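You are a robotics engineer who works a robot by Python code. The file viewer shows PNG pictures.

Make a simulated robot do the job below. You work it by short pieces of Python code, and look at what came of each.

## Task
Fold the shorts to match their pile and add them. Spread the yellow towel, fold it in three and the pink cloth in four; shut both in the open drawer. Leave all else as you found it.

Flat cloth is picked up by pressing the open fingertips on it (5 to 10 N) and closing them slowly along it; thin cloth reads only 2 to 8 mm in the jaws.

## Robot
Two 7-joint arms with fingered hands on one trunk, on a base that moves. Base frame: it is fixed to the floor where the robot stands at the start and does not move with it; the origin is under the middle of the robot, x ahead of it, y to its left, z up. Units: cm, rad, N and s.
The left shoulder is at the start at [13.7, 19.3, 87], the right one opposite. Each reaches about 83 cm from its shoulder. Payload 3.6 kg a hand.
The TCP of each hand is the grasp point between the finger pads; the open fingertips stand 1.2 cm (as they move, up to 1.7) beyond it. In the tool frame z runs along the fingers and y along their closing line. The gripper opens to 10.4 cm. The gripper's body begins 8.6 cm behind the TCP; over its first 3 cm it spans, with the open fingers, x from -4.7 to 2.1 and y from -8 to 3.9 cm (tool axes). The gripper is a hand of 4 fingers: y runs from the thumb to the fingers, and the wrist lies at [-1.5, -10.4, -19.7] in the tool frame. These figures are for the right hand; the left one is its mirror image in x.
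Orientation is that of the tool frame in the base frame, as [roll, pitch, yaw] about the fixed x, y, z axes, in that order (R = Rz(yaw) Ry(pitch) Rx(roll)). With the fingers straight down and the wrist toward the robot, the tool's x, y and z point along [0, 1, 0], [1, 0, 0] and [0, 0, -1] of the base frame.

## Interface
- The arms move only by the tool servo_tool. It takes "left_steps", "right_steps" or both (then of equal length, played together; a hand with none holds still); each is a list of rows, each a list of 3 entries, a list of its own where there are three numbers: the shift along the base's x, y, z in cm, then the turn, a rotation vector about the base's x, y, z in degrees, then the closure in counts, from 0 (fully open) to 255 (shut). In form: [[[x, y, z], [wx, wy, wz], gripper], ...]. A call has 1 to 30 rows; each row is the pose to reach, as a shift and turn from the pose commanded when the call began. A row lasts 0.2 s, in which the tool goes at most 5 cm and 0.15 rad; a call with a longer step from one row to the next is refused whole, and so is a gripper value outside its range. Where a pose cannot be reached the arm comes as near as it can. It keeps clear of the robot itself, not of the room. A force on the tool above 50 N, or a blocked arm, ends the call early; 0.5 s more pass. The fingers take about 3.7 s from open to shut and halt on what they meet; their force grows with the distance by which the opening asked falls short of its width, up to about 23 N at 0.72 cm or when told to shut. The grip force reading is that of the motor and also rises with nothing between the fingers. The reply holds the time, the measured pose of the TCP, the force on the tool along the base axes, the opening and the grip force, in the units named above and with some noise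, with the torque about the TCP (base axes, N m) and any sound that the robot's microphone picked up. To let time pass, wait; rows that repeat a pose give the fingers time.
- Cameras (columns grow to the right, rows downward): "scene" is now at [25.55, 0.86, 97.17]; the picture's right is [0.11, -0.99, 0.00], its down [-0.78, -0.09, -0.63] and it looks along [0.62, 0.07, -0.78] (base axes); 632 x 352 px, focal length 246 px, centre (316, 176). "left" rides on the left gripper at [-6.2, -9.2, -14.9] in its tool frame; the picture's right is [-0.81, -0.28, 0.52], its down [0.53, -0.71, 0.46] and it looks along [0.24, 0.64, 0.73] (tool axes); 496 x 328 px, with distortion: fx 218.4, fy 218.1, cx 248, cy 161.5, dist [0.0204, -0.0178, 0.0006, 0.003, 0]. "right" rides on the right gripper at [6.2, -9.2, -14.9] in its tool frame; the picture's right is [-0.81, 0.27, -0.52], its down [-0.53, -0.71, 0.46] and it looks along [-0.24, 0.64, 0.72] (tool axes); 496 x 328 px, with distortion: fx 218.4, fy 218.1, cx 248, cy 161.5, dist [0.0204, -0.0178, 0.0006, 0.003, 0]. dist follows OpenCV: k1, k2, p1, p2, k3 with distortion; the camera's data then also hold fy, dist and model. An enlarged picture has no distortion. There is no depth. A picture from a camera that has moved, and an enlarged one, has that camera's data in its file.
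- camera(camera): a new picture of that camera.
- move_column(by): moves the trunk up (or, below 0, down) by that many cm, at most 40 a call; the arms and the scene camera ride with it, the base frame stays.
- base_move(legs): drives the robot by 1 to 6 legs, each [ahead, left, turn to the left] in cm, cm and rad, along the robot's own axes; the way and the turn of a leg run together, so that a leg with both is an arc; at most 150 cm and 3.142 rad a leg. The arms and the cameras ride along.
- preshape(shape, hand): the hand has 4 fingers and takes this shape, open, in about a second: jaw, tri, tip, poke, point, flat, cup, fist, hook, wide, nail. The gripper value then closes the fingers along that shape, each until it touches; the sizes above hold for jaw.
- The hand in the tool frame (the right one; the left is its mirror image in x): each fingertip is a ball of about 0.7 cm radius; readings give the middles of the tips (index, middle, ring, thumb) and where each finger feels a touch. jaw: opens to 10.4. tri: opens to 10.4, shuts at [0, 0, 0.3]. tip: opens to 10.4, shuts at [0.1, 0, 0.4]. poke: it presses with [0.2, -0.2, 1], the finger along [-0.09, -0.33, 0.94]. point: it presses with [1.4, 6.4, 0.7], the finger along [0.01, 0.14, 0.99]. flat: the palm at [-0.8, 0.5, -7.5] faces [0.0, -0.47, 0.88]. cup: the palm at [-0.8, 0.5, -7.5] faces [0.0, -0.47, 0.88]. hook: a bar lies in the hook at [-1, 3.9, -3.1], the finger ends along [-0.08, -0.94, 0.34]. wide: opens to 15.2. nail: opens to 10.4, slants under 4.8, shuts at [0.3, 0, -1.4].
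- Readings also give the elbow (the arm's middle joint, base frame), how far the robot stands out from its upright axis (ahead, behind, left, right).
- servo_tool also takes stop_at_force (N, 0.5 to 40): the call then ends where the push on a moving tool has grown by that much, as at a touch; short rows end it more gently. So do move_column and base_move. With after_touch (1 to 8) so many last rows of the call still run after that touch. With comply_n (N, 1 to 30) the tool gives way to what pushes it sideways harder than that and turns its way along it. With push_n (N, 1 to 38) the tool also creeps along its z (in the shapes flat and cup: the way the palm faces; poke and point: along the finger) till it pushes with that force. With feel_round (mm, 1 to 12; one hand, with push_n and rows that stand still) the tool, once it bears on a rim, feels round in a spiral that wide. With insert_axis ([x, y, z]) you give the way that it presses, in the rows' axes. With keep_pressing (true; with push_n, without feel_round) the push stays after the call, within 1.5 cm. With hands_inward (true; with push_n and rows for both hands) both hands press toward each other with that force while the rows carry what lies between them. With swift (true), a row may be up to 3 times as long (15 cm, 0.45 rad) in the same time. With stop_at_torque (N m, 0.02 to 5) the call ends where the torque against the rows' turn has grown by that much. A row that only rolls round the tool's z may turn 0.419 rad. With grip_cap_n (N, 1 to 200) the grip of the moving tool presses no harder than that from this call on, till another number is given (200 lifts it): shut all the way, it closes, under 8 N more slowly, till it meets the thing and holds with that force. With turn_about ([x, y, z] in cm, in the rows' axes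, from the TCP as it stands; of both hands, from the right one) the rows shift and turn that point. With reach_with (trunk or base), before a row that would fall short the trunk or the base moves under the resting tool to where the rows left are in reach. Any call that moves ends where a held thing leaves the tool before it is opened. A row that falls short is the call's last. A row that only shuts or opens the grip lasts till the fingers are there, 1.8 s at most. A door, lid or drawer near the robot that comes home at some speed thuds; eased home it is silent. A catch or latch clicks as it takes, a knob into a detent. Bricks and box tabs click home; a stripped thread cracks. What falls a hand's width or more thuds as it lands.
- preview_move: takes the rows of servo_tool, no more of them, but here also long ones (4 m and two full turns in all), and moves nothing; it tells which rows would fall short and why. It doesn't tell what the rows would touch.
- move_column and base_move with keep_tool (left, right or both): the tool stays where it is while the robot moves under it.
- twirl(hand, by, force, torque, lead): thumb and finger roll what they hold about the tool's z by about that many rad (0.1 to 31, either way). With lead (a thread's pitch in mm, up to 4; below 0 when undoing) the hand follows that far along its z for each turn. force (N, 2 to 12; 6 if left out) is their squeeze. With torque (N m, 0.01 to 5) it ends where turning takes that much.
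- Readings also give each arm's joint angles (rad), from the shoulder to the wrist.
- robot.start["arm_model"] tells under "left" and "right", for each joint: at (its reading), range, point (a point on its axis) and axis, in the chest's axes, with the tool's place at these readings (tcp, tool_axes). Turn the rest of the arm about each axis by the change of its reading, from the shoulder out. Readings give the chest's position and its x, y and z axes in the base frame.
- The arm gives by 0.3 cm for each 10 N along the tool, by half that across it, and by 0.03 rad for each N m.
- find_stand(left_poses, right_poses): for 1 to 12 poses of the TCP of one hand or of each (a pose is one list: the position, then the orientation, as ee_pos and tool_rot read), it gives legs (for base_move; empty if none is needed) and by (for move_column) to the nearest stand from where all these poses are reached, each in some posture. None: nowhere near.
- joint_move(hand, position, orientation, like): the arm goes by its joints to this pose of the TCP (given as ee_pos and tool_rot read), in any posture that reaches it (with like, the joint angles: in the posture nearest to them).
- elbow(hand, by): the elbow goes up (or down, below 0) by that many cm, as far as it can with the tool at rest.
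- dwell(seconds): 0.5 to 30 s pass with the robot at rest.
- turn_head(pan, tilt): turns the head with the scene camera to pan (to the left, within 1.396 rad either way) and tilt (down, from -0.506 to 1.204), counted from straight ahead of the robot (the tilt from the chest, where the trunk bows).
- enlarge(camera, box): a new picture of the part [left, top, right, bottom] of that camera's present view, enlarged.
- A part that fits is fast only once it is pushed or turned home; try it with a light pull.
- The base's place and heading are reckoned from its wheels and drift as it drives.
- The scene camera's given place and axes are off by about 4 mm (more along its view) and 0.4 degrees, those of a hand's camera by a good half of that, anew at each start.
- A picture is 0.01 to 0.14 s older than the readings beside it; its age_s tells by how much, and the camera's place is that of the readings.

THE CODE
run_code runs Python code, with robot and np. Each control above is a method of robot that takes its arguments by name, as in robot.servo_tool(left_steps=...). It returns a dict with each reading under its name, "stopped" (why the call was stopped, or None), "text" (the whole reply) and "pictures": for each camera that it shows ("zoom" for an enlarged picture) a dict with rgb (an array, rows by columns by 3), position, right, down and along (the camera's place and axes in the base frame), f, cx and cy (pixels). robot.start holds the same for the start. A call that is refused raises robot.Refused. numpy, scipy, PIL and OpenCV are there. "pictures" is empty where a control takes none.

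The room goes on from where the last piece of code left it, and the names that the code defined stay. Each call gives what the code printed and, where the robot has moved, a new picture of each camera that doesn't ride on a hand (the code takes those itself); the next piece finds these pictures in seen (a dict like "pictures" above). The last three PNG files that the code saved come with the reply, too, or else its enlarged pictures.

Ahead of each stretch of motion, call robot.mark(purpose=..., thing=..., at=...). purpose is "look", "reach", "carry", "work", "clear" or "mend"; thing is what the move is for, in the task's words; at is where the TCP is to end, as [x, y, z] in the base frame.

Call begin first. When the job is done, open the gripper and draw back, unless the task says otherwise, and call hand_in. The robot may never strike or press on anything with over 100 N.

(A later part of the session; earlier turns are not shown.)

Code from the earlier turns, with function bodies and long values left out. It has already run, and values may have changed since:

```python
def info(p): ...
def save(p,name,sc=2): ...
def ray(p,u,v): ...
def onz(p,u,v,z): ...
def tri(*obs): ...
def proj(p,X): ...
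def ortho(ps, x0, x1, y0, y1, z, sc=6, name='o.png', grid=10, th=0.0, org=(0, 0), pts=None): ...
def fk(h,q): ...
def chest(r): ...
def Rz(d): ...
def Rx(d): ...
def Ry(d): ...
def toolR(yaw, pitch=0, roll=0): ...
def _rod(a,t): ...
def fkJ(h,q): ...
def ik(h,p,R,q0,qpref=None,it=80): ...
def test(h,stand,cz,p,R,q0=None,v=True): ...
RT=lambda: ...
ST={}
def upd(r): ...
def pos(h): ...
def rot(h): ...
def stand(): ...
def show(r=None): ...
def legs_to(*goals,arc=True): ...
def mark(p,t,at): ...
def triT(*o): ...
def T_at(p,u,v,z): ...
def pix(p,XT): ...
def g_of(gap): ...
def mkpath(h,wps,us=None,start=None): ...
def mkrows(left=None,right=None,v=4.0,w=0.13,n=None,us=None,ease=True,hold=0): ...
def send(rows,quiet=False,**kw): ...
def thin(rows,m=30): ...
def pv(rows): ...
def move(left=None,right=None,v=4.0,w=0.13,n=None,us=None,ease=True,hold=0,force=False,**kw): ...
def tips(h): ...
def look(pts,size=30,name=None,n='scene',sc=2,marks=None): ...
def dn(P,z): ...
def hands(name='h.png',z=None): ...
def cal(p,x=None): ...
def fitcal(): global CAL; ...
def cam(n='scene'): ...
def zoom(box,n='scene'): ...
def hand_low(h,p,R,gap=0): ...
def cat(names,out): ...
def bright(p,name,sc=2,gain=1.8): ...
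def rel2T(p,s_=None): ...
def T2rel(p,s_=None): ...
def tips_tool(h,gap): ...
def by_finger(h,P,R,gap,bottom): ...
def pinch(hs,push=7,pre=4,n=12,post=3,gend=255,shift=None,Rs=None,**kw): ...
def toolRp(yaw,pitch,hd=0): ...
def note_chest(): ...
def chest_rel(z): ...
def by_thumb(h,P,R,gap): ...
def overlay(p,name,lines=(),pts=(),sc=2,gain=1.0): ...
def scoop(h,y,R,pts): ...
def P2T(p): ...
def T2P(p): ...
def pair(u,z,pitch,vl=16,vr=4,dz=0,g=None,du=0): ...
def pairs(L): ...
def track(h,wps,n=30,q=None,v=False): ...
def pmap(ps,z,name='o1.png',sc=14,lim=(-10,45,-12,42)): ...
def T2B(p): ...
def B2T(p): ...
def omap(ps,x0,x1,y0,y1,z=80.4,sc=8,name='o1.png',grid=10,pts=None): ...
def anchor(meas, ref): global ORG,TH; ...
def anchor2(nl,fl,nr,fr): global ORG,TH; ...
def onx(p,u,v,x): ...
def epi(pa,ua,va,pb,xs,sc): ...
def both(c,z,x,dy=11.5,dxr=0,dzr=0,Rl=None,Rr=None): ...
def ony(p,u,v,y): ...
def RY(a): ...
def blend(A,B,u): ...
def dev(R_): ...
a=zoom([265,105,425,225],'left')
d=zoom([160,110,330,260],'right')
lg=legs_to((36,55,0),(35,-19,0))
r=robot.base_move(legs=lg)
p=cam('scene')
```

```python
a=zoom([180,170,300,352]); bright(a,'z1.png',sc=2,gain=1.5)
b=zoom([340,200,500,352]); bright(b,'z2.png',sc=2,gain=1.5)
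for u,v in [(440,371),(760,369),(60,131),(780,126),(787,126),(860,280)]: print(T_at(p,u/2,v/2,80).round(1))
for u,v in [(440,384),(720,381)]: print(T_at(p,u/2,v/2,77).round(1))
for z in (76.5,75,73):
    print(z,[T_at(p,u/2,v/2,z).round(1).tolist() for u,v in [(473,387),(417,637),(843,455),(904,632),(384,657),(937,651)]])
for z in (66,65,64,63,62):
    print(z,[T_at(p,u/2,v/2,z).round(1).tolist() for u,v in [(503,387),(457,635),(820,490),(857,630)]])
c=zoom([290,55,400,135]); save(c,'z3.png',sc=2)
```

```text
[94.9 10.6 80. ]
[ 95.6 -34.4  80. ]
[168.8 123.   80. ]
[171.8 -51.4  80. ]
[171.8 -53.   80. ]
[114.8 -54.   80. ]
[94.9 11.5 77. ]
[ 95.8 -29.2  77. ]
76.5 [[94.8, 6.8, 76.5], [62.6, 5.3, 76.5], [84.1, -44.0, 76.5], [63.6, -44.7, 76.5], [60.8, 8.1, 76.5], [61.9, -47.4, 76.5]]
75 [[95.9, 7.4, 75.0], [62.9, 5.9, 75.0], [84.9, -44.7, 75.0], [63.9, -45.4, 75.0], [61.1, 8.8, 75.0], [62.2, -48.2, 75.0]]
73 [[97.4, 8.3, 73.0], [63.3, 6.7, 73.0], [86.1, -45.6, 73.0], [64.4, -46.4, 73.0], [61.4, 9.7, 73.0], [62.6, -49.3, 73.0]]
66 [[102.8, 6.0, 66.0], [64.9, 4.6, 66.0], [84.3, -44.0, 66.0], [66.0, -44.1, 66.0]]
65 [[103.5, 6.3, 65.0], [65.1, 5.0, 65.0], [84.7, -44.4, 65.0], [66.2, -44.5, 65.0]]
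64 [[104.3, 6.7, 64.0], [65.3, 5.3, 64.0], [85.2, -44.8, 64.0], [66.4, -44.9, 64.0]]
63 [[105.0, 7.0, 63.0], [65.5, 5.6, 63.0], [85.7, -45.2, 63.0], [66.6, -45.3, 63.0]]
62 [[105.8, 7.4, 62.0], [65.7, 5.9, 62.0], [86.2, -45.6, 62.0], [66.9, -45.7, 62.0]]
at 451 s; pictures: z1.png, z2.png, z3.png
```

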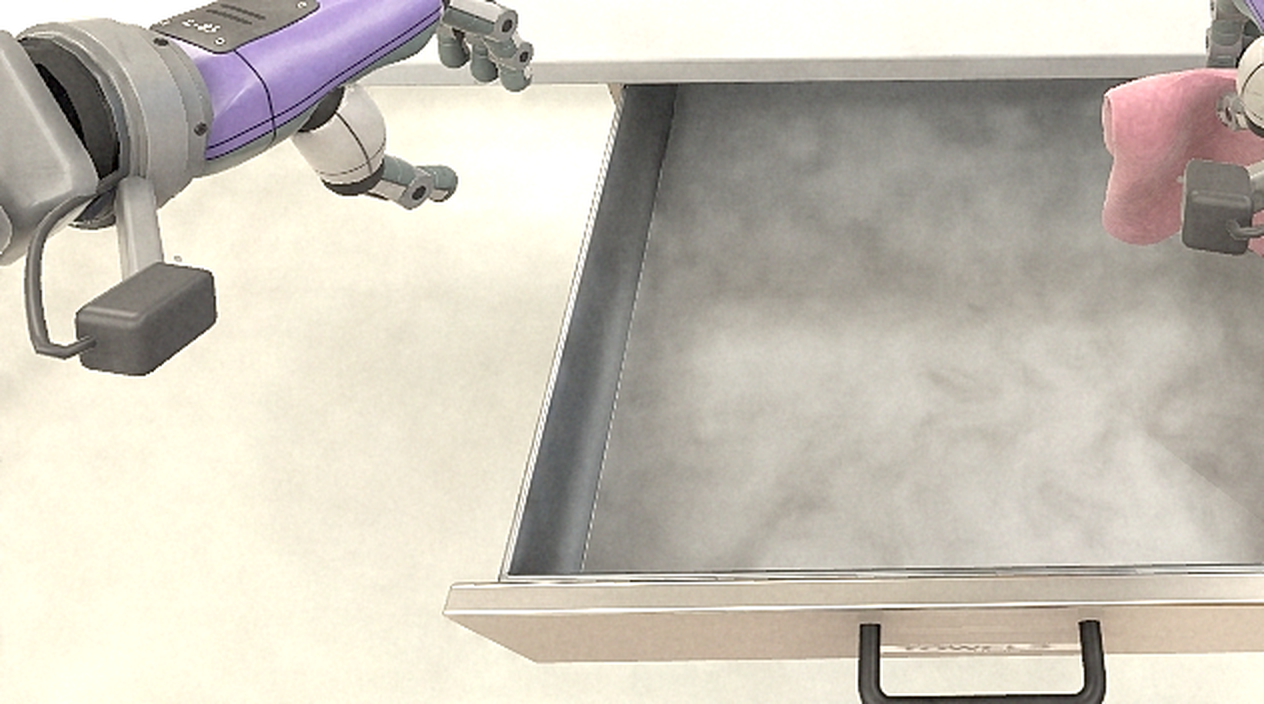

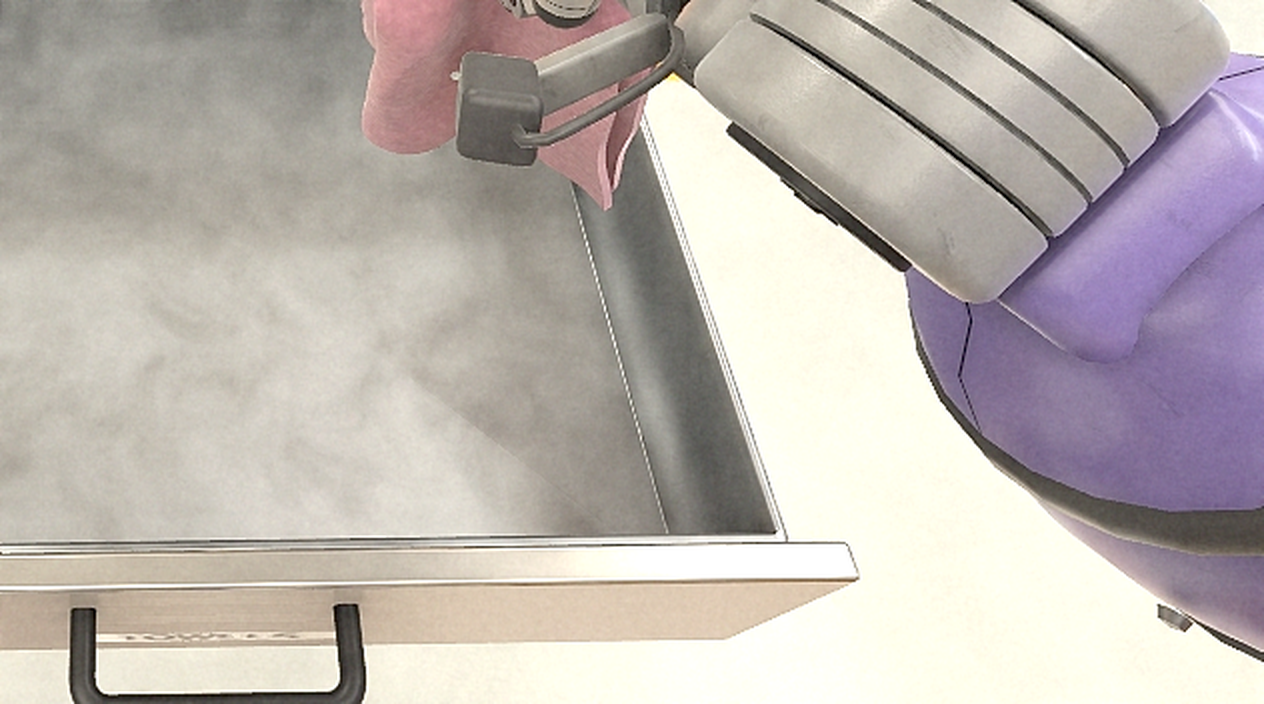

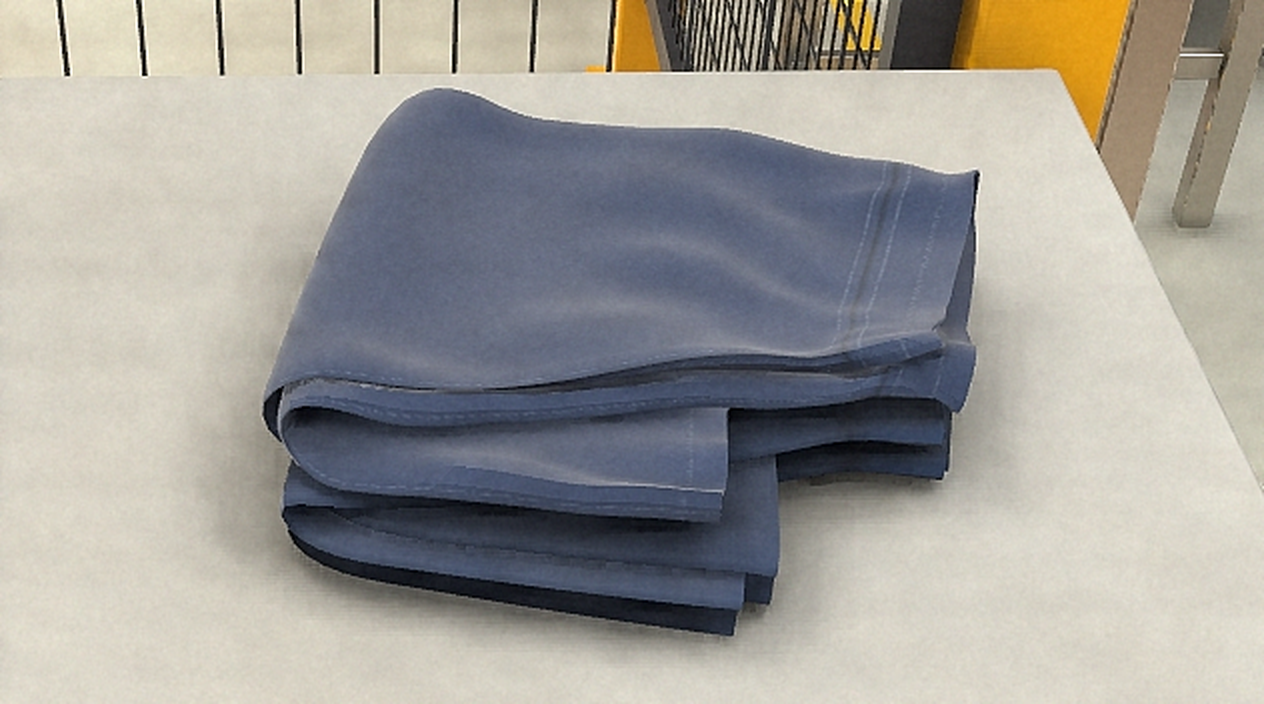

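```python
th=np.radians(1.05)
c0=np.array([95.95,-54.35]); 
anchor([c0,c0+100*np.array([-np.sin(th),np.cos(th)])],[(93.3,-57.3),(93.3,42.7)])
p=cam('scene'); a=zoom([180,170,300,352]); b=zoom([340,200,500,352]); L,R=hands()
for z in (76.7,75,74):
    print(z,[T_at(P,u/2,v/2,z).round(1).tolist() for P,u,v in [(a,626,88),(a,506,573),(b,642,128),(b,777,531),(a,446,612),(b,857,576)]])
for z in (66,65,64,63,62):
    print(z,[T_at(P,u/2,v/2,z).round(1).tolist() for P,u,v in [(a,677,88),(a,581,571),(b,574,190),(b,668,532)]])
bright(L,'L.png',sc=2,gain=1.8); bright(R,'R.png',sc=2,gain=1.8)
print(pos('right'),pos('left'))
```

```text
TH 18.94 ORG [ 1.8 -4.7] res [[0.0, 0.0], [-0.0, 0.0]] stand [ 34.1 -19.3  -0.6]
76.7 [[93.4, 3.3, 76.7], [61.1, 3.1, 76.7], [81.5, -46.8, 76.7], [61.4, -46.9, 76.7], [59.4, 5.7, 76.7], [59.6, -49.7, 76.7]]
75 [[94.7, 3.9, 75.0], [61.5, 3.8, 75.0], [82.4, -47.6, 75.0], [61.7, -47.7, 75.0], [59.6, 6.5, 75.0], [59.9, -50.7, 75.0]]
74 [[95.4, 4.3, 74.0], [61.7, 4.2, 74.0], [83.0, -48.1, 74.0], [61.9, -48.2, 74.0], [59.8, 6.9, 74.0], [60.1, -51.2, 74.0]]
66 [[101.6, 2.9, 66.0], [63.4, 2.6, 66.0], [83.1, -46.3, 66.0], [63.6, -46.4, 66.0]]
65 [[102.3, 3.3, 65.0], [63.6, 3.0, 65.0], [83.6, -46.7, 65.0], [63.8, -46.8, 65.0]]
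64 [[103.1, 3.6, 64.0], [63.8, 3.3, 64.0], [84.1, -47.1, 64.0], [64.0, -47.2, 64.0]]
63 [[103.9, 3.9, 63.0], [64.0, 3.6, 63.0], [84.6, -47.5, 63.0], [64.2, -47.6, 63.0]]
62 [[104.6, 4.2, 62.0], [64.2, 3.9, 62.0], [85.0, -47.9, 62.0], [64.4, -48.0, 62.0]]
[ 77.49924122 -34.03082154  96.86      ] [75.69673132  2.0270411  96.98      ]
at 451 s; pictures: h.png, L.png, R.png
```

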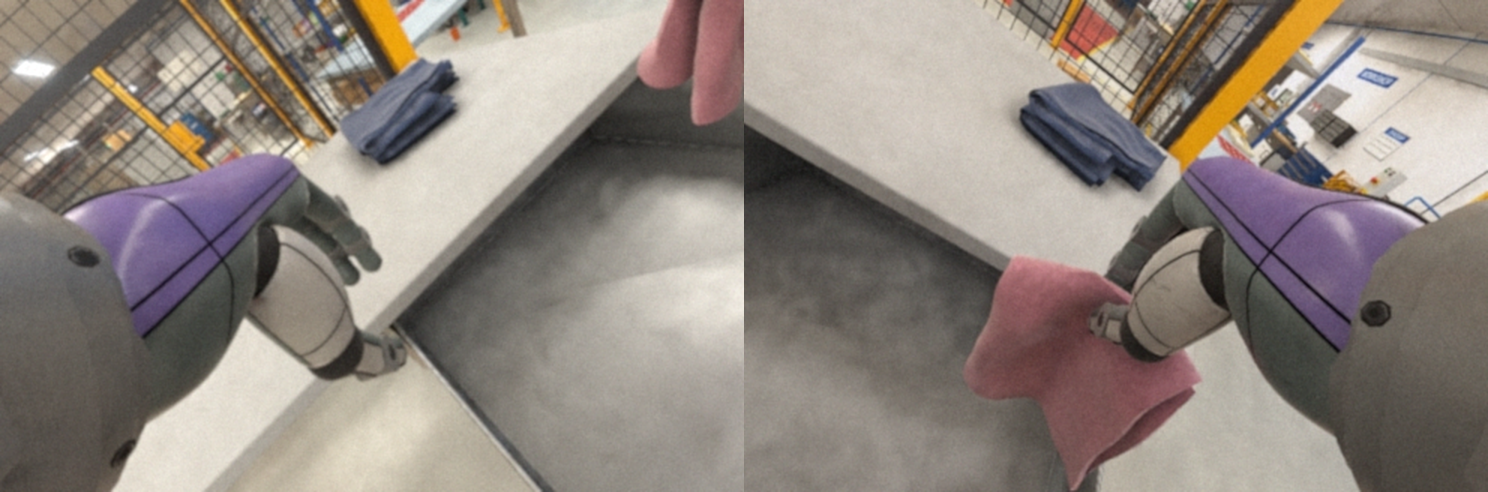

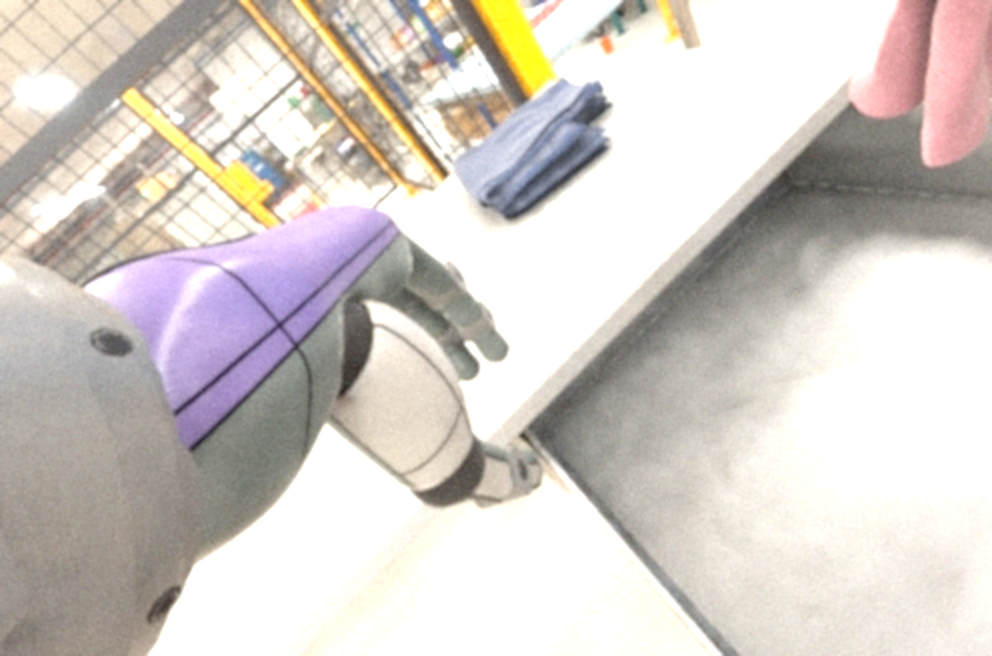

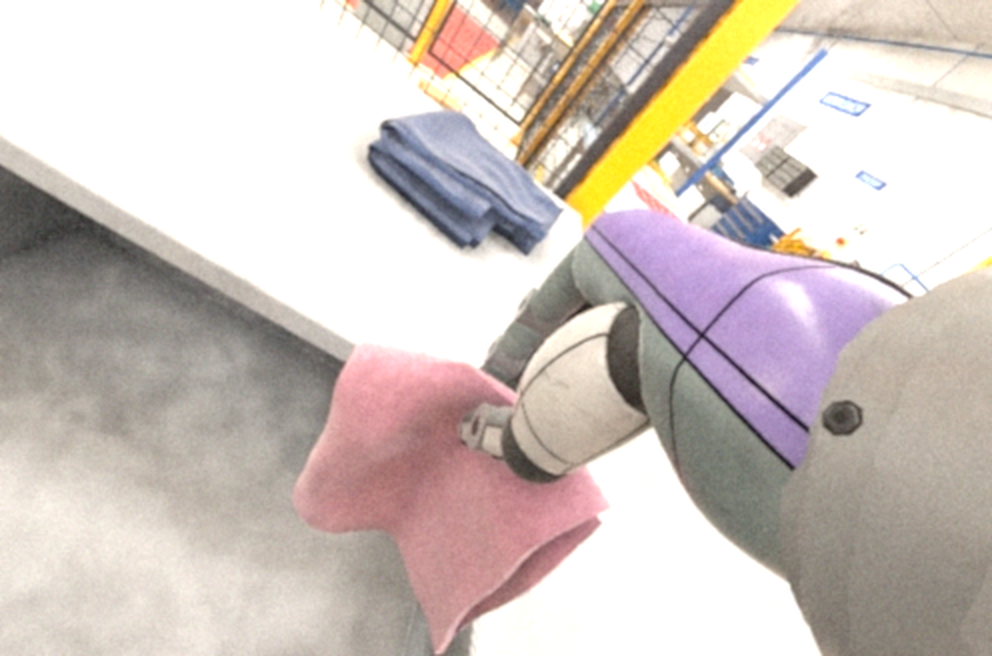

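```python
for z in (66,65,64,63):
    print(z,'L sees right seam',[T_at(L,u/2,v/2,z).round(1).tolist() for u,v in [(790,185),(900,195),(985,203)]],'R sees left seam',[T_at(R,u/2,v/2,z).round(1).tolist() for u,v in [(5,257),(90,226)]])
for z in (76.7,76,75): print(z,T_at(R,470/2,640/2,z).round(1),T_at(L,700/2,625/2,z).round(1))
print('near leaf R corner',triT((b,607/2,208/2),(R,440/2,652/2)))
print('near leaf L corner',triT((b,385/2,148/2),(R,305/2,515/2),(L,935/2,163/2)))
print('crease L',triT((a,1108/2,98/2),(R,358/2,349/2)))
e=zoom([400,0,496,100],'left'); bright(e,'z1.png',sc=1,gain=1.2)
for cz in (123,116,110,105):
    for P,Rr in (((72,-38,76),toolR(0,10)),((84,-38,68),toolR(0,-15)),((86,-38,75),toolR(0,10)),((76,-38,68),toolR(0,25))):
        test('right',(34.1,-19.3,-0.6),cz,np.array(P,float),Rr,ST['right_joint angles'])
```

```text
66 L sees right seam [[102.1, -44.1, 66.0], [89.5, -44.1, 66.0], [82.3, -44.2, 66.0]] R sees left seam [[94.1, 1.8, 66.0], [102.3, 1.0, 66.0]]
65 L sees right seam [[103.0, -45.1, 65.0], [90.1, -45.2, 65.0], [82.8, -45.3, 65.0]] R sees left seam [[94.8, 2.5, 65.0], [103.1, 1.6, 65.0]]
64 L sees right seam [[104.0, -46.2, 64.0], [90.8, -46.2, 64.0], [83.2, -46.3, 64.0]] R sees left seam [[95.5, 3.2, 64.0], [104.0, 2.3, 64.0]]
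63 L sees right seam [[104.9, -47.2, 63.0], [91.4, -47.2, 63.0], [83.7, -47.3, 63.0]] R sees left seam [[96.2, 3.9, 63.0], [104.9, 3.0, 63.0]]
76.7 [ 76.9 -46.2  76.7] [72.4  3.2 76.7]
76 [ 77.1 -46.6  76. ] [72.7  3.2 76. ]
75 [ 77.5 -47.2  75. ] [73.   3.3 75. ]
near leaf R corner (array([ 72.8, -40. ,  84.8]), [0.05, 0.05])
near leaf L corner (array([ 78.2, -31.1,  81.4]), [0.37, 0.51, 0.88])
crease L (array([ 78.2, -28.4,  95.1]), [0.11, 0.11])
right [ 72. -38.  76.] err 0.1 q [ 0.14  0.65 -0.48  2.13 -0.18 -0.95  0.87] marg 0.39 j4 elb [  1. -37.  97.] wr [ 24. -20.  94.]
right [ 84. -38.  68.] err 0.0 q [ 0.86  0.48 -0.78  1.3   0.45 -1.05  0.58] marg 0.88 j2 elb [ 20. -32.  97.] wr [ 45. -20.  90.]
right [ 86. -38.  75.] err 0.0 q [ 0.61  0.55 -0.61  1.69  0.04 -0.88  0.77] marg 0.83 j4 elb [ 14. -34.  96.] wr [ 38. -20.  93.]
right [ 76. -38.  68.] err 0.1 q [ 0.05  0.08 -0.06  1.66 -0.16 -0.22  0.24] marg 0.48 j2 elb [ -3. -22.  92.] wr [ 24. -20.  81.]
right [ 72. -38.  76.] err 0.1 q [ 0.23  0.76 -0.44  2.4  -0.1  -1.16  0.89] marg 0.12 j4 elb [  4. -40.  92.] wr [ 24. -20.  94.]
right [ 84. -38.  68.] err 0.0 q [ 0.95  0.6  -0.75  1.63  0.5  -1.27  0.66] marg 0.74 j6 elb [ 21. -35.  92.] wr [ 45. -20.  90.]
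right [ 86. -38.  75.] err 0.0 q [ 0.72  0.66 -0.59  1.96  0.12 -1.1   0.79] marg 0.55 j4 elb [ 15. -37.  90.] wr [ 38. -20.  93.]
right [ 76. -38.  68.] err 0.1 q [ 0.05  0.21 -0.13  1.99 -0.27 -0.46  0.45] marg 0.52 j4 elb [ -4. -26.  86.] wr [ 24. -20.  81.]
right [ 72. -38.  76.] err 3.9 q [ 0.42  0.85 -0.42  2.48  0.09 -1.28  0.89] marg 0.03 j4 elb [  8. -42.  87.] wr [ 27. -21.  92.]
right [ 84. -38.  68.] err 0.0 q [ 1.04  0.68 -0.71  1.84  0.56 -1.44  0.71] marg 0.57 j6 elb [ 22. -37.  87.] wr [ 45. -20.  90.]
right [ 86. -38.  75.] err 0.0 q [ 0.84  0.73 -0.56  2.15  0.22 -1.28  0.8 ] marg 0.36 j4 elb [ 18. -39.  86.] wr [ 38. -20.  93.]
right [ 76. -38.  68.] err 0.1 q [ 0.07  0.35 -0.18  2.24 -0.29 -0.67  0.57] marg 0.27 j4 elb [ -3. -29.  82.] wr [ 24. -20.  81.]
right [ 72. -38.  76.] err 9.2 q [ 0.82  1.   -0.49  2.48  0.53 -1.44  0.95] marg 0.03 j4 elb [ 16. -45.  87.] wr [ 33. -22.  93.]
right [ 84. -38.  68.] err 0.0 q [ 1.13  0.72 -0.68  1.98  0.63 -1.58  0.76] marg 0.43 j6 elb [ 24. -39.  83.] wr [ 45. -20.  90.]
right [ 86. -38.  75.] err 0.0 q [ 0.96  0.77 -0.53  2.28  0.31 -1.43  0.82] marg 0.23 j4 elb [ 20. -40.  83.] wr [ 38. -20.  93.]
right [ 76. -38.  68.] err 0.1 q [ 0.1   0.45 -0.2   2.43 -0.27 -0.84  0.62] marg 0.09 j4 elb [ -2. -32.  78.] wr [ 24. -20.  81.]
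at 451 s; pictures: z1.png
```

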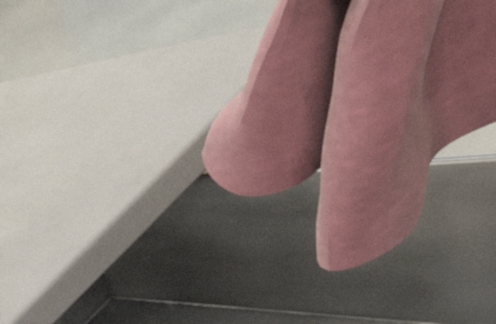

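```python
st=(34.1,-19.3,-0.6); q=ST['right_joint angles']
optL=[((70,-28,80),toolR(70,-30)),((70,-19,75),toolR(65,-35)),((73,-10,70),toolR(40,-35)),((80.5,-5,66.5),toolR(0,-25))]
optR=[((66,-22,80),toolR(-45,-30)),((70,-29,75),toolR(-40,-35)),((74,-35,70),toolR(-25,-35)),((81,-38.5,66.5),toolR(0,-25))]
optS=[((67,-38,80),toolR(0,-35)),((70,-38,75),toolR(0,-40)),((75,-38,70),toolR(0,-35)),((81,-38.5,66.5),toolR(0,-25))]
for cz in (123,114):
  for nm,o in (('L',optL),('R',optR),('S',optS)):
    print(nm,cz)
    for P,Rr in o: test('right',st,cz,np.array(P,float),Rr,q)
```

```text
L 123
right [ 70. -28.  80.] err 0.0 q [ 1.1   0.56 -1.18  1.91  0.86 -1.54 -0.07] marg 0.47 j6 elb [ 24. -34. 102.] wr [ 38.  -8. 102.]
right [ 70. -19.  75.] err 0.0 q [ 1.08  0.22 -1.25  1.56  0.7  -1.56  0.03] marg 0.44 j6 elb [ 26. -23.  99.] wr [38.  3. 97.]
right [ 73. -10.  70.] err 0.1 q [ 1.04 -0.15 -1.1   0.98  0.49 -1.4   0.26] marg 0.25 j2 elb [ 25. -12.  98.] wr [42. 10. 92.]
right [80. -5. 66.] err 1.4 q [ 1.19 -0.37 -1.22  0.41  0.5  -0.98  0.93] marg 0.03 j2 elb [ 26.  -5. 103.] wr [44. 12. 89.]
R 123
right [ 66. -22.  80.] err 0.1 q [ 0.32 -0.19 -0.4   2.05 -0.35 -1.98  1.01] marg 0.03 j6 elb [  6. -12.  92.] wr [ 31.  -4. 102.]
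right [ 70. -29.  75.] err 0.1 q [ 0.65  0.42 -0.67  1.84  0.46 -1.75  1.41] marg 0.26 j6 elb [ 15. -30.  94.] wr [ 37. -12.  97.]
right [ 74. -35.  70.] err 0.0 q [ 0.76  0.5  -0.72  1.53  0.58 -1.48  1.03] marg 0.52 j6 elb [ 17. -33.  96.] wr [ 42. -18.  92.]
right [ 81. -38.  66.] err 0.0 q [ 0.89  0.46 -0.79  1.22  0.57 -1.15  0.5 ] marg 0.85 j6 elb [ 21. -31.  98.] wr [ 46. -20.  89.]
S 123
right [ 67. -38.  80.] err 0.0 q [ 0.8   0.84 -0.83  2.04  0.82 -1.61  0.88] marg 0.40 j6 elb [ 16. -41. 102.] wr [ 36. -20. 102.]
right [ 70. -38.  75.] err 0.0 q [ 0.84  0.69 -0.84  1.72  0.81 -1.57  0.72] marg 0.44 j6 elb [ 18. -37. 100.] wr [ 41. -20.  97.]
right [ 75. -38.  70.] err 0.0 q [ 0.86  0.56 -0.82  1.45  0.69 -1.4   0.59] marg 0.61 j6 elb [ 19. -34.  98.] wr [ 44. -20.  92.]
right [ 81. -38.  66.] err 0.0 q [ 0.89  0.46 -0.79  1.22  0.57 -1.15  0.5 ] marg 0.85 j6 elb [ 21. -31.  98.] wr [ 46. -20.  89.]
L 114
right [ 70. -28.  80.] err 0.0 q [ 1.33  0.59 -1.09  2.16  1.01 -1.76  0.09] marg 0.24 j6 elb [ 28. -34.  95.] wr [ 38.  -8. 102.]
right [ 70. -19.  75.] err 0.0 q [ 1.31  0.26 -1.22  1.86  0.83 -1.8   0.2 ] marg 0.21 j6 elb [ 30. -25.  91.] wr [38.  3. 97.]
right [ 73. -10.  70.] err 0.0 q [ 1.22 -0.04 -1.13  1.41  0.59 -1.71  0.44] marg 0.30 j6 elb [ 29. -15.  90.] wr [42. 10. 92.]
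right [80. -5. 66.] err 0.1 q [ 1.18 -0.24 -0.95  1.04  0.22 -1.49  0.93] marg 0.16 j2 elb [27. -9. 90.] wr [45. 13. 89.]
R 114
right [ 66. -22.  80.] err 0.2 q [ 1.38  0.51 -1.27  2.3   0.93 -1.98  2.34] marg 0.03 j6 elb [ 30. -32.  95.] wr [ 32.  -4. 102.]
right [ 70. -29.  75.] err 0.1 q [ 0.9   0.54 -0.72  2.14  0.67 -1.98  1.63] marg 0.03 j6 elb [ 20. -34.  88.] wr [ 37. -12.  97.]
right [ 74. -35.  70.] err 0.0 q [ 0.9   0.62 -0.67  1.89  0.68 -1.74  1.16] marg 0.27 j6 elb [ 20. -36.  89.] wr [ 42. -18.  92.]
right [ 81. -38.  66.] err 0.0 q [ 1.    0.63 -0.76  1.65  0.64 -1.42  0.64] marg 0.58 j6 elb [ 22. -36.  90.] wr [ 46. -20.  89.]
S 114
right [ 67. -38.  80.] err 0.1 q [ 1.04  0.93 -0.75  2.3   1.02 -1.81  1.03] marg 0.20 j6 elb [ 20. -43.  96.] wr [ 36. -20. 102.]
right [ 70. -38.  75.] err 0.0 q [ 1.03  0.8  -0.78  2.03  0.96 -1.78  0.87] marg 0.23 j6 elb [ 21. -40.  94.] wr [ 41. -20.  97.]
right [ 75. -38.  70.] err 0.0 q [ 1.01  0.7  -0.78  1.82  0.8  -1.64  0.73] marg 0.37 j6 elb [ 21. -38.  91.] wr [ 44. -20.  92.]
right [ 81. -38.  66.] err 0.0 q [ 1.    0.63 -0.76  1.65  0.64 -1.42  0.64] marg 0.58 j6 elb [ 22. -36.  90.] wr [ 46. -20.  89.]
at 451 s; pictures: none, as the robot has not moved
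```

```python
mark('carry','pink cloth',(81,-38.5,66.5))
r=move(right=[((75,-32,90),toolR(-10,-10),255),((71,-29,81),toolR(-24,-38),255)],n=14)
p=cam('scene'); save(p,'s.png')
L,R=hands()
```

```text
14 rows: every row is in reach
stopped: None | t 454.0
left T [75.7  2.  97. ] F [-0.1  0.4 -0.1] gap 3.99 grip 0.1 elb [ 42.  30. 114.] q [ 0.31  1.31 -0.18  2.46  0.63 -0.86  0.76]
right T [ 71.  -29.1  81. ] F [ 0.   0.  -1.2] gap 0.49 grip 22.9 elb [ 53. -50.  96.] q [ 0.79  0.43 -0.67  1.87  0.62 -1.89  1.18]
stand [ 34.1 -19.3  -0.6] chest z 123.14
  > right joints allow a turn about the tool's z of: [2.269, -2.793]
at 455 s; pictures: scene, s.png, h.png
```

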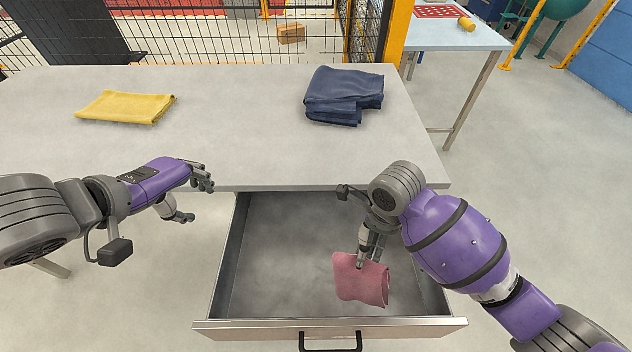

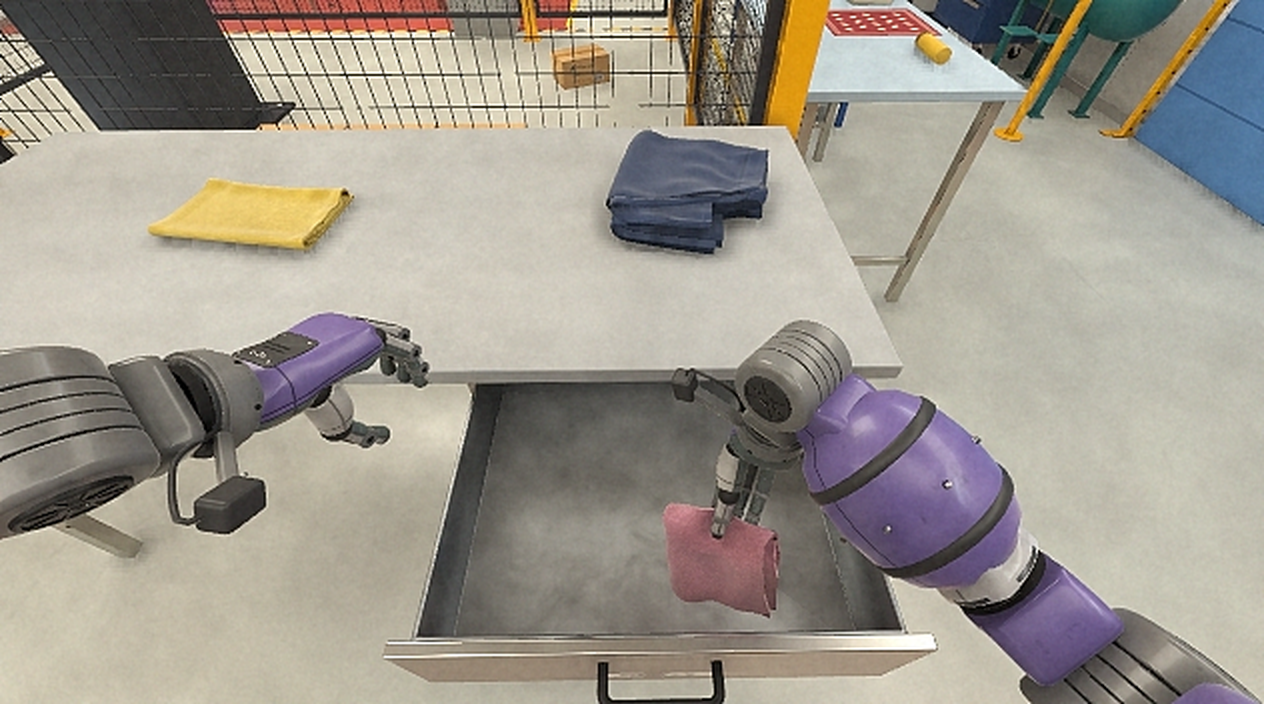

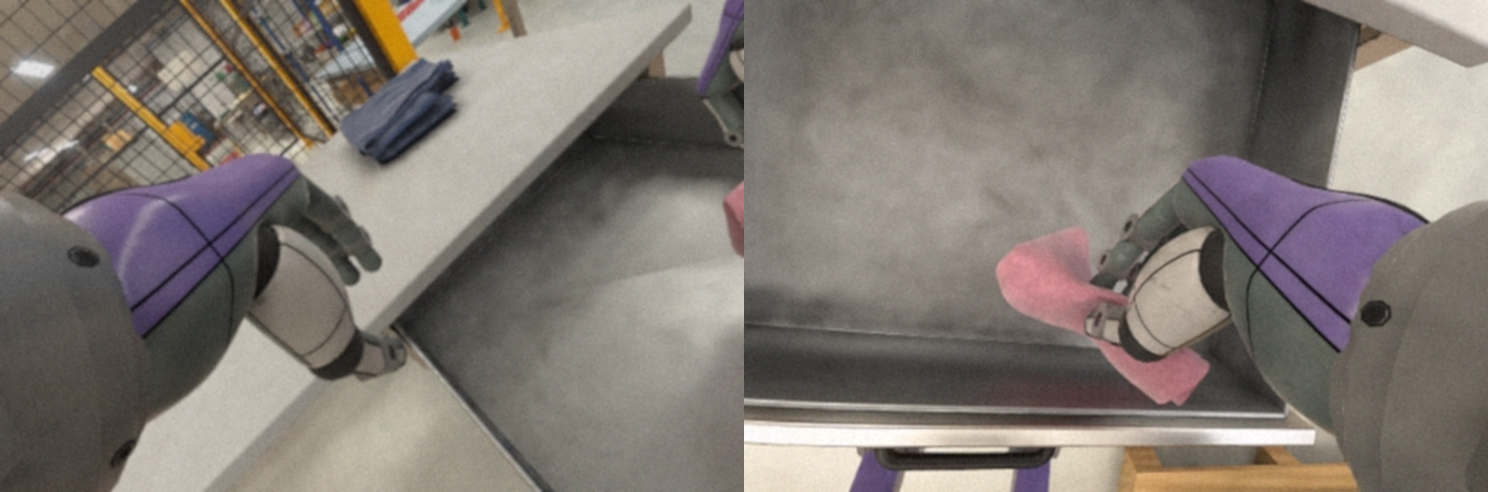

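```python
d=zoom([150,130,330,290],'right'); bright(d,'z1.png',sc=2,gain=1.3)
b=zoom([320,240,410,320]); bright(b,'z2.png',sc=2,gain=1.3)
for z in (67,69,71,73,75): print(z,T_at(R,(1085-744)/1.5,229/1.5,z).round(1),T_at(R,(1030-744)/1.5,240/1.5,z).round(1),T_at(R,(1085-744)/1.5,333/1.5,z).round(1))
print(ST['right_fingertips'])
```

```text
67 [ 74.6 -28.9  67. ] [ 72.8 -24.   67. ] [ 64.4 -30.6  67. ]
69 [ 74.6 -28.6  69. ] [ 72.9 -24.   69. ] [ 65.1 -30.2  69. ]
71 [ 74.7 -28.3  71. ] [ 73.1 -24.   71. ] [ 65.8 -29.8  71. ]
73 [ 74.7 -28.   73. ] [ 73.2 -24.1  73. ] [ 66.5 -29.4  73. ]
75 [ 74.8 -27.7  75. ] [ 73.4 -24.1  75. ] [ 67.2 -28.9  75. ]
[[0.72, 0.9, 0.46], [-1.08, 0.95, 0.29], [-2.76, 0.71, 0.18], [0.12, -1.04, 0.29]]
at 455 s; pictures: z1.png, z2.png
```

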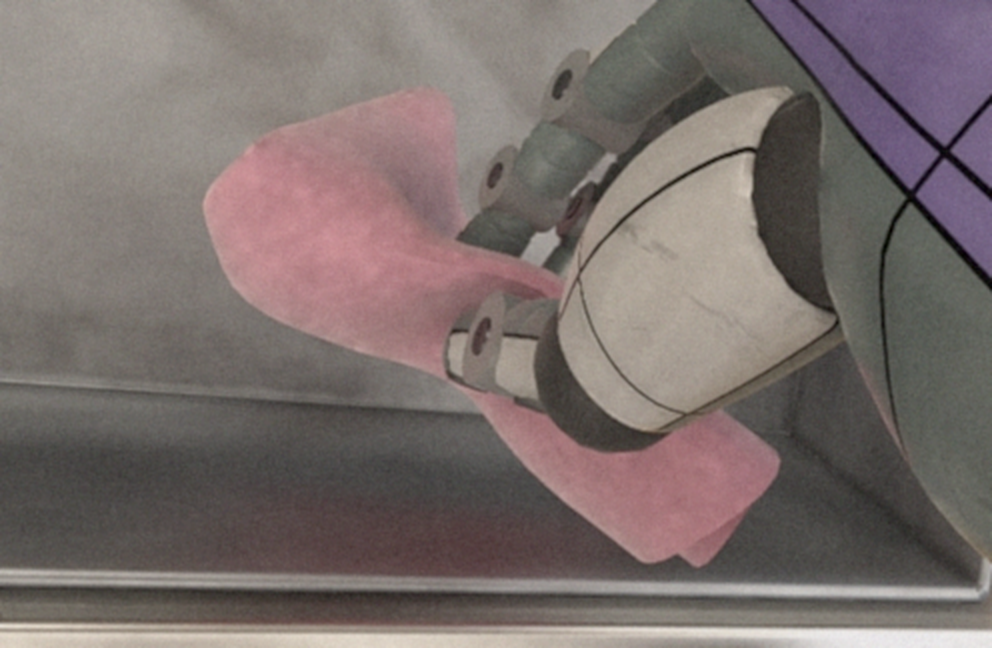

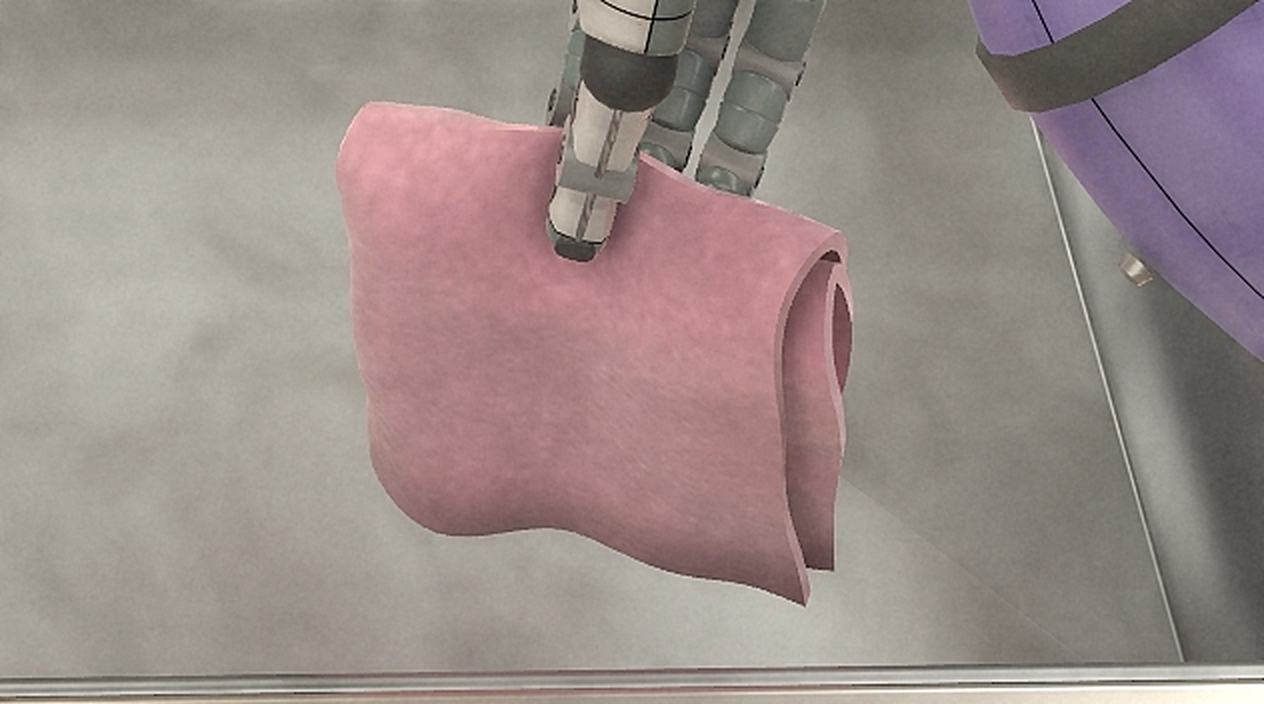

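```python
W=[((69.8,-25.5,78),toolR(-28,-34),255),((73,-31,75.2),toolR(-27,-34),255),((77,-35.5,71.3),toolR(-20,-30),255),((80.5,-38,67.5),toolR(-8,-22),255)]
r=move(right=W,n=17)
d=zoom([130,130,340,328],'right'); bright(d,'z1.png',sc=2,gain=1.3)
b=zoom([330,215,430,310]); bright(b,'z2.png',sc=2,gain=1.3)
L,R=hands()
```

```text
17 rows: every row is in reach
stopped: None | t 458.5
left T [75.7  2.  97. ] F [0.  0.4 0.1] gap 3.99 grip 0.0 elb [ 42.  30. 114.] q [ 0.31  1.31 -0.19  2.46  0.63 -0.86  0.75]
right T [ 80.5 -38.   67.5] F [0.1 0.1 0.1] gap 0.32 grip 23.2 elb [ 53. -51.  97.] q [ 0.82  0.48 -0.77  1.34  0.46 -1.18  0.71]
stand [ 34.1 -19.3  -0.6] chest z 123.21
  > right joints allow a turn about the tool's z of: [1.396, -1.396]
at 459 s; pictures: scene, z1.png, z2.png, h.png
```

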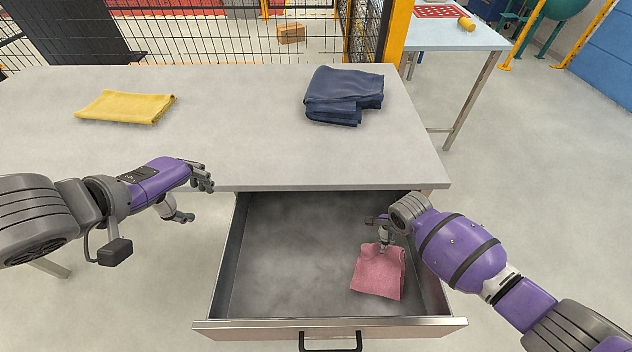

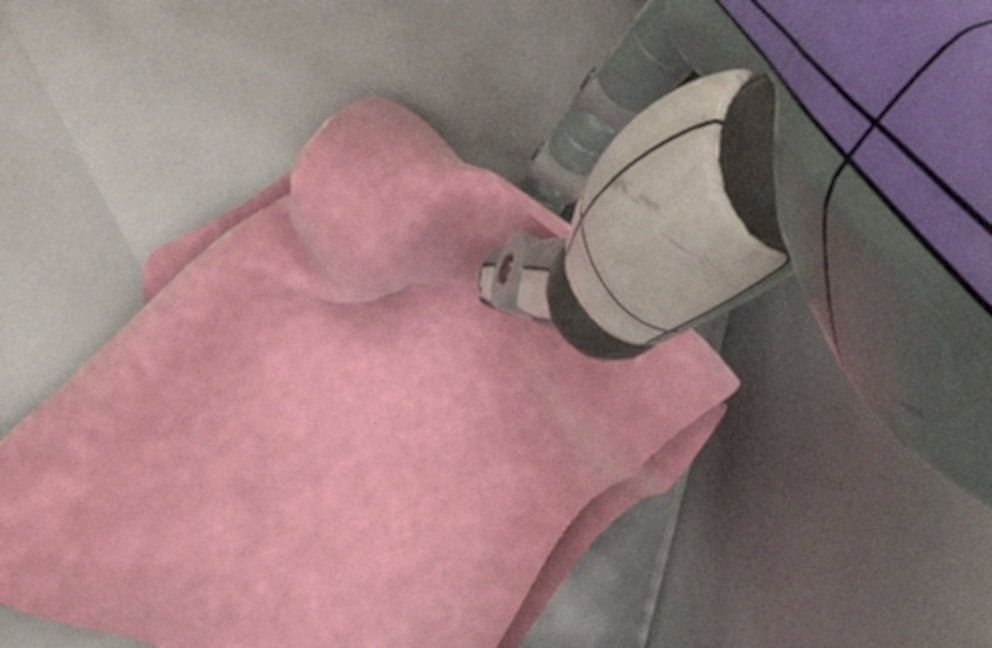

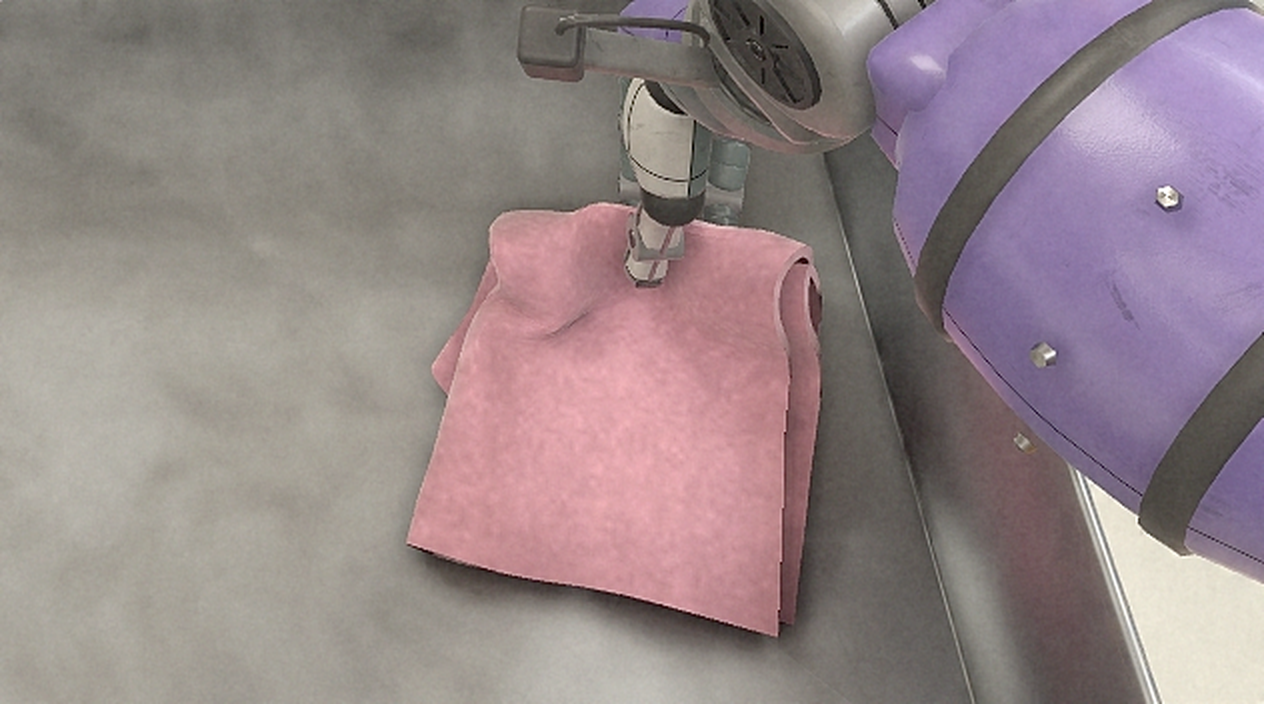

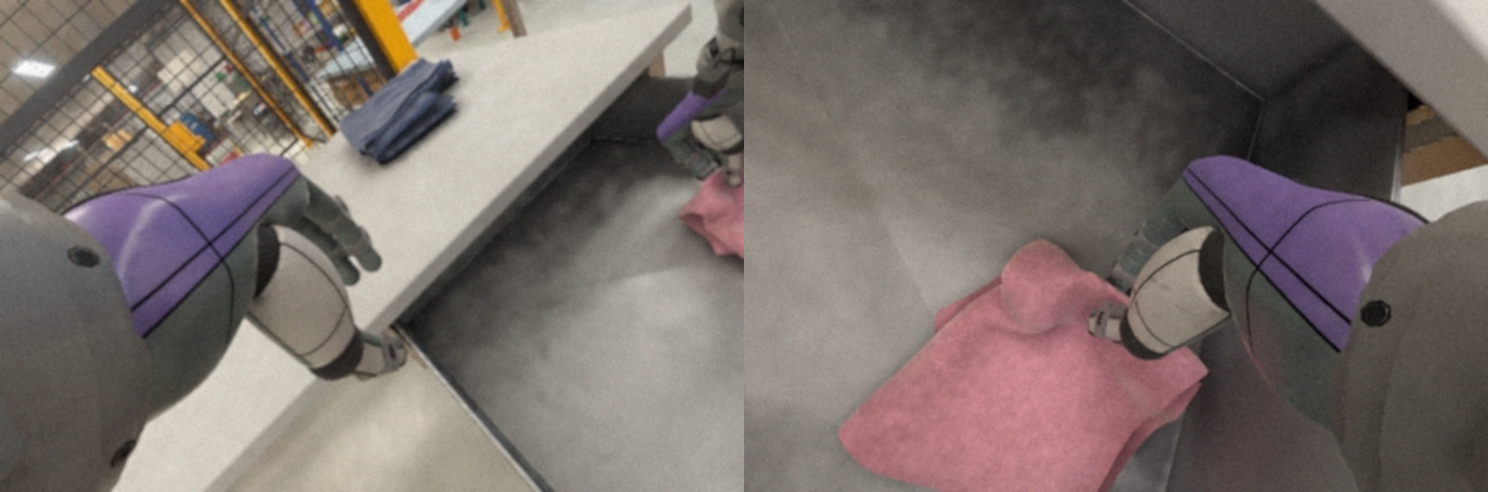

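```python
a=zoom([430,100,496,190],'left'); bright(a,'z1.png',sc=2,gain=1.4)
b2=zoom([345,250,385,300]); bright(b2,'z2.png',sc=2,gain=1.4)
omap([b],60,92,-50,-22,z=64.5,sc=24,grid=5)
```

```text
at 459 s; pictures: z1.png, z2.png, o1.png
```

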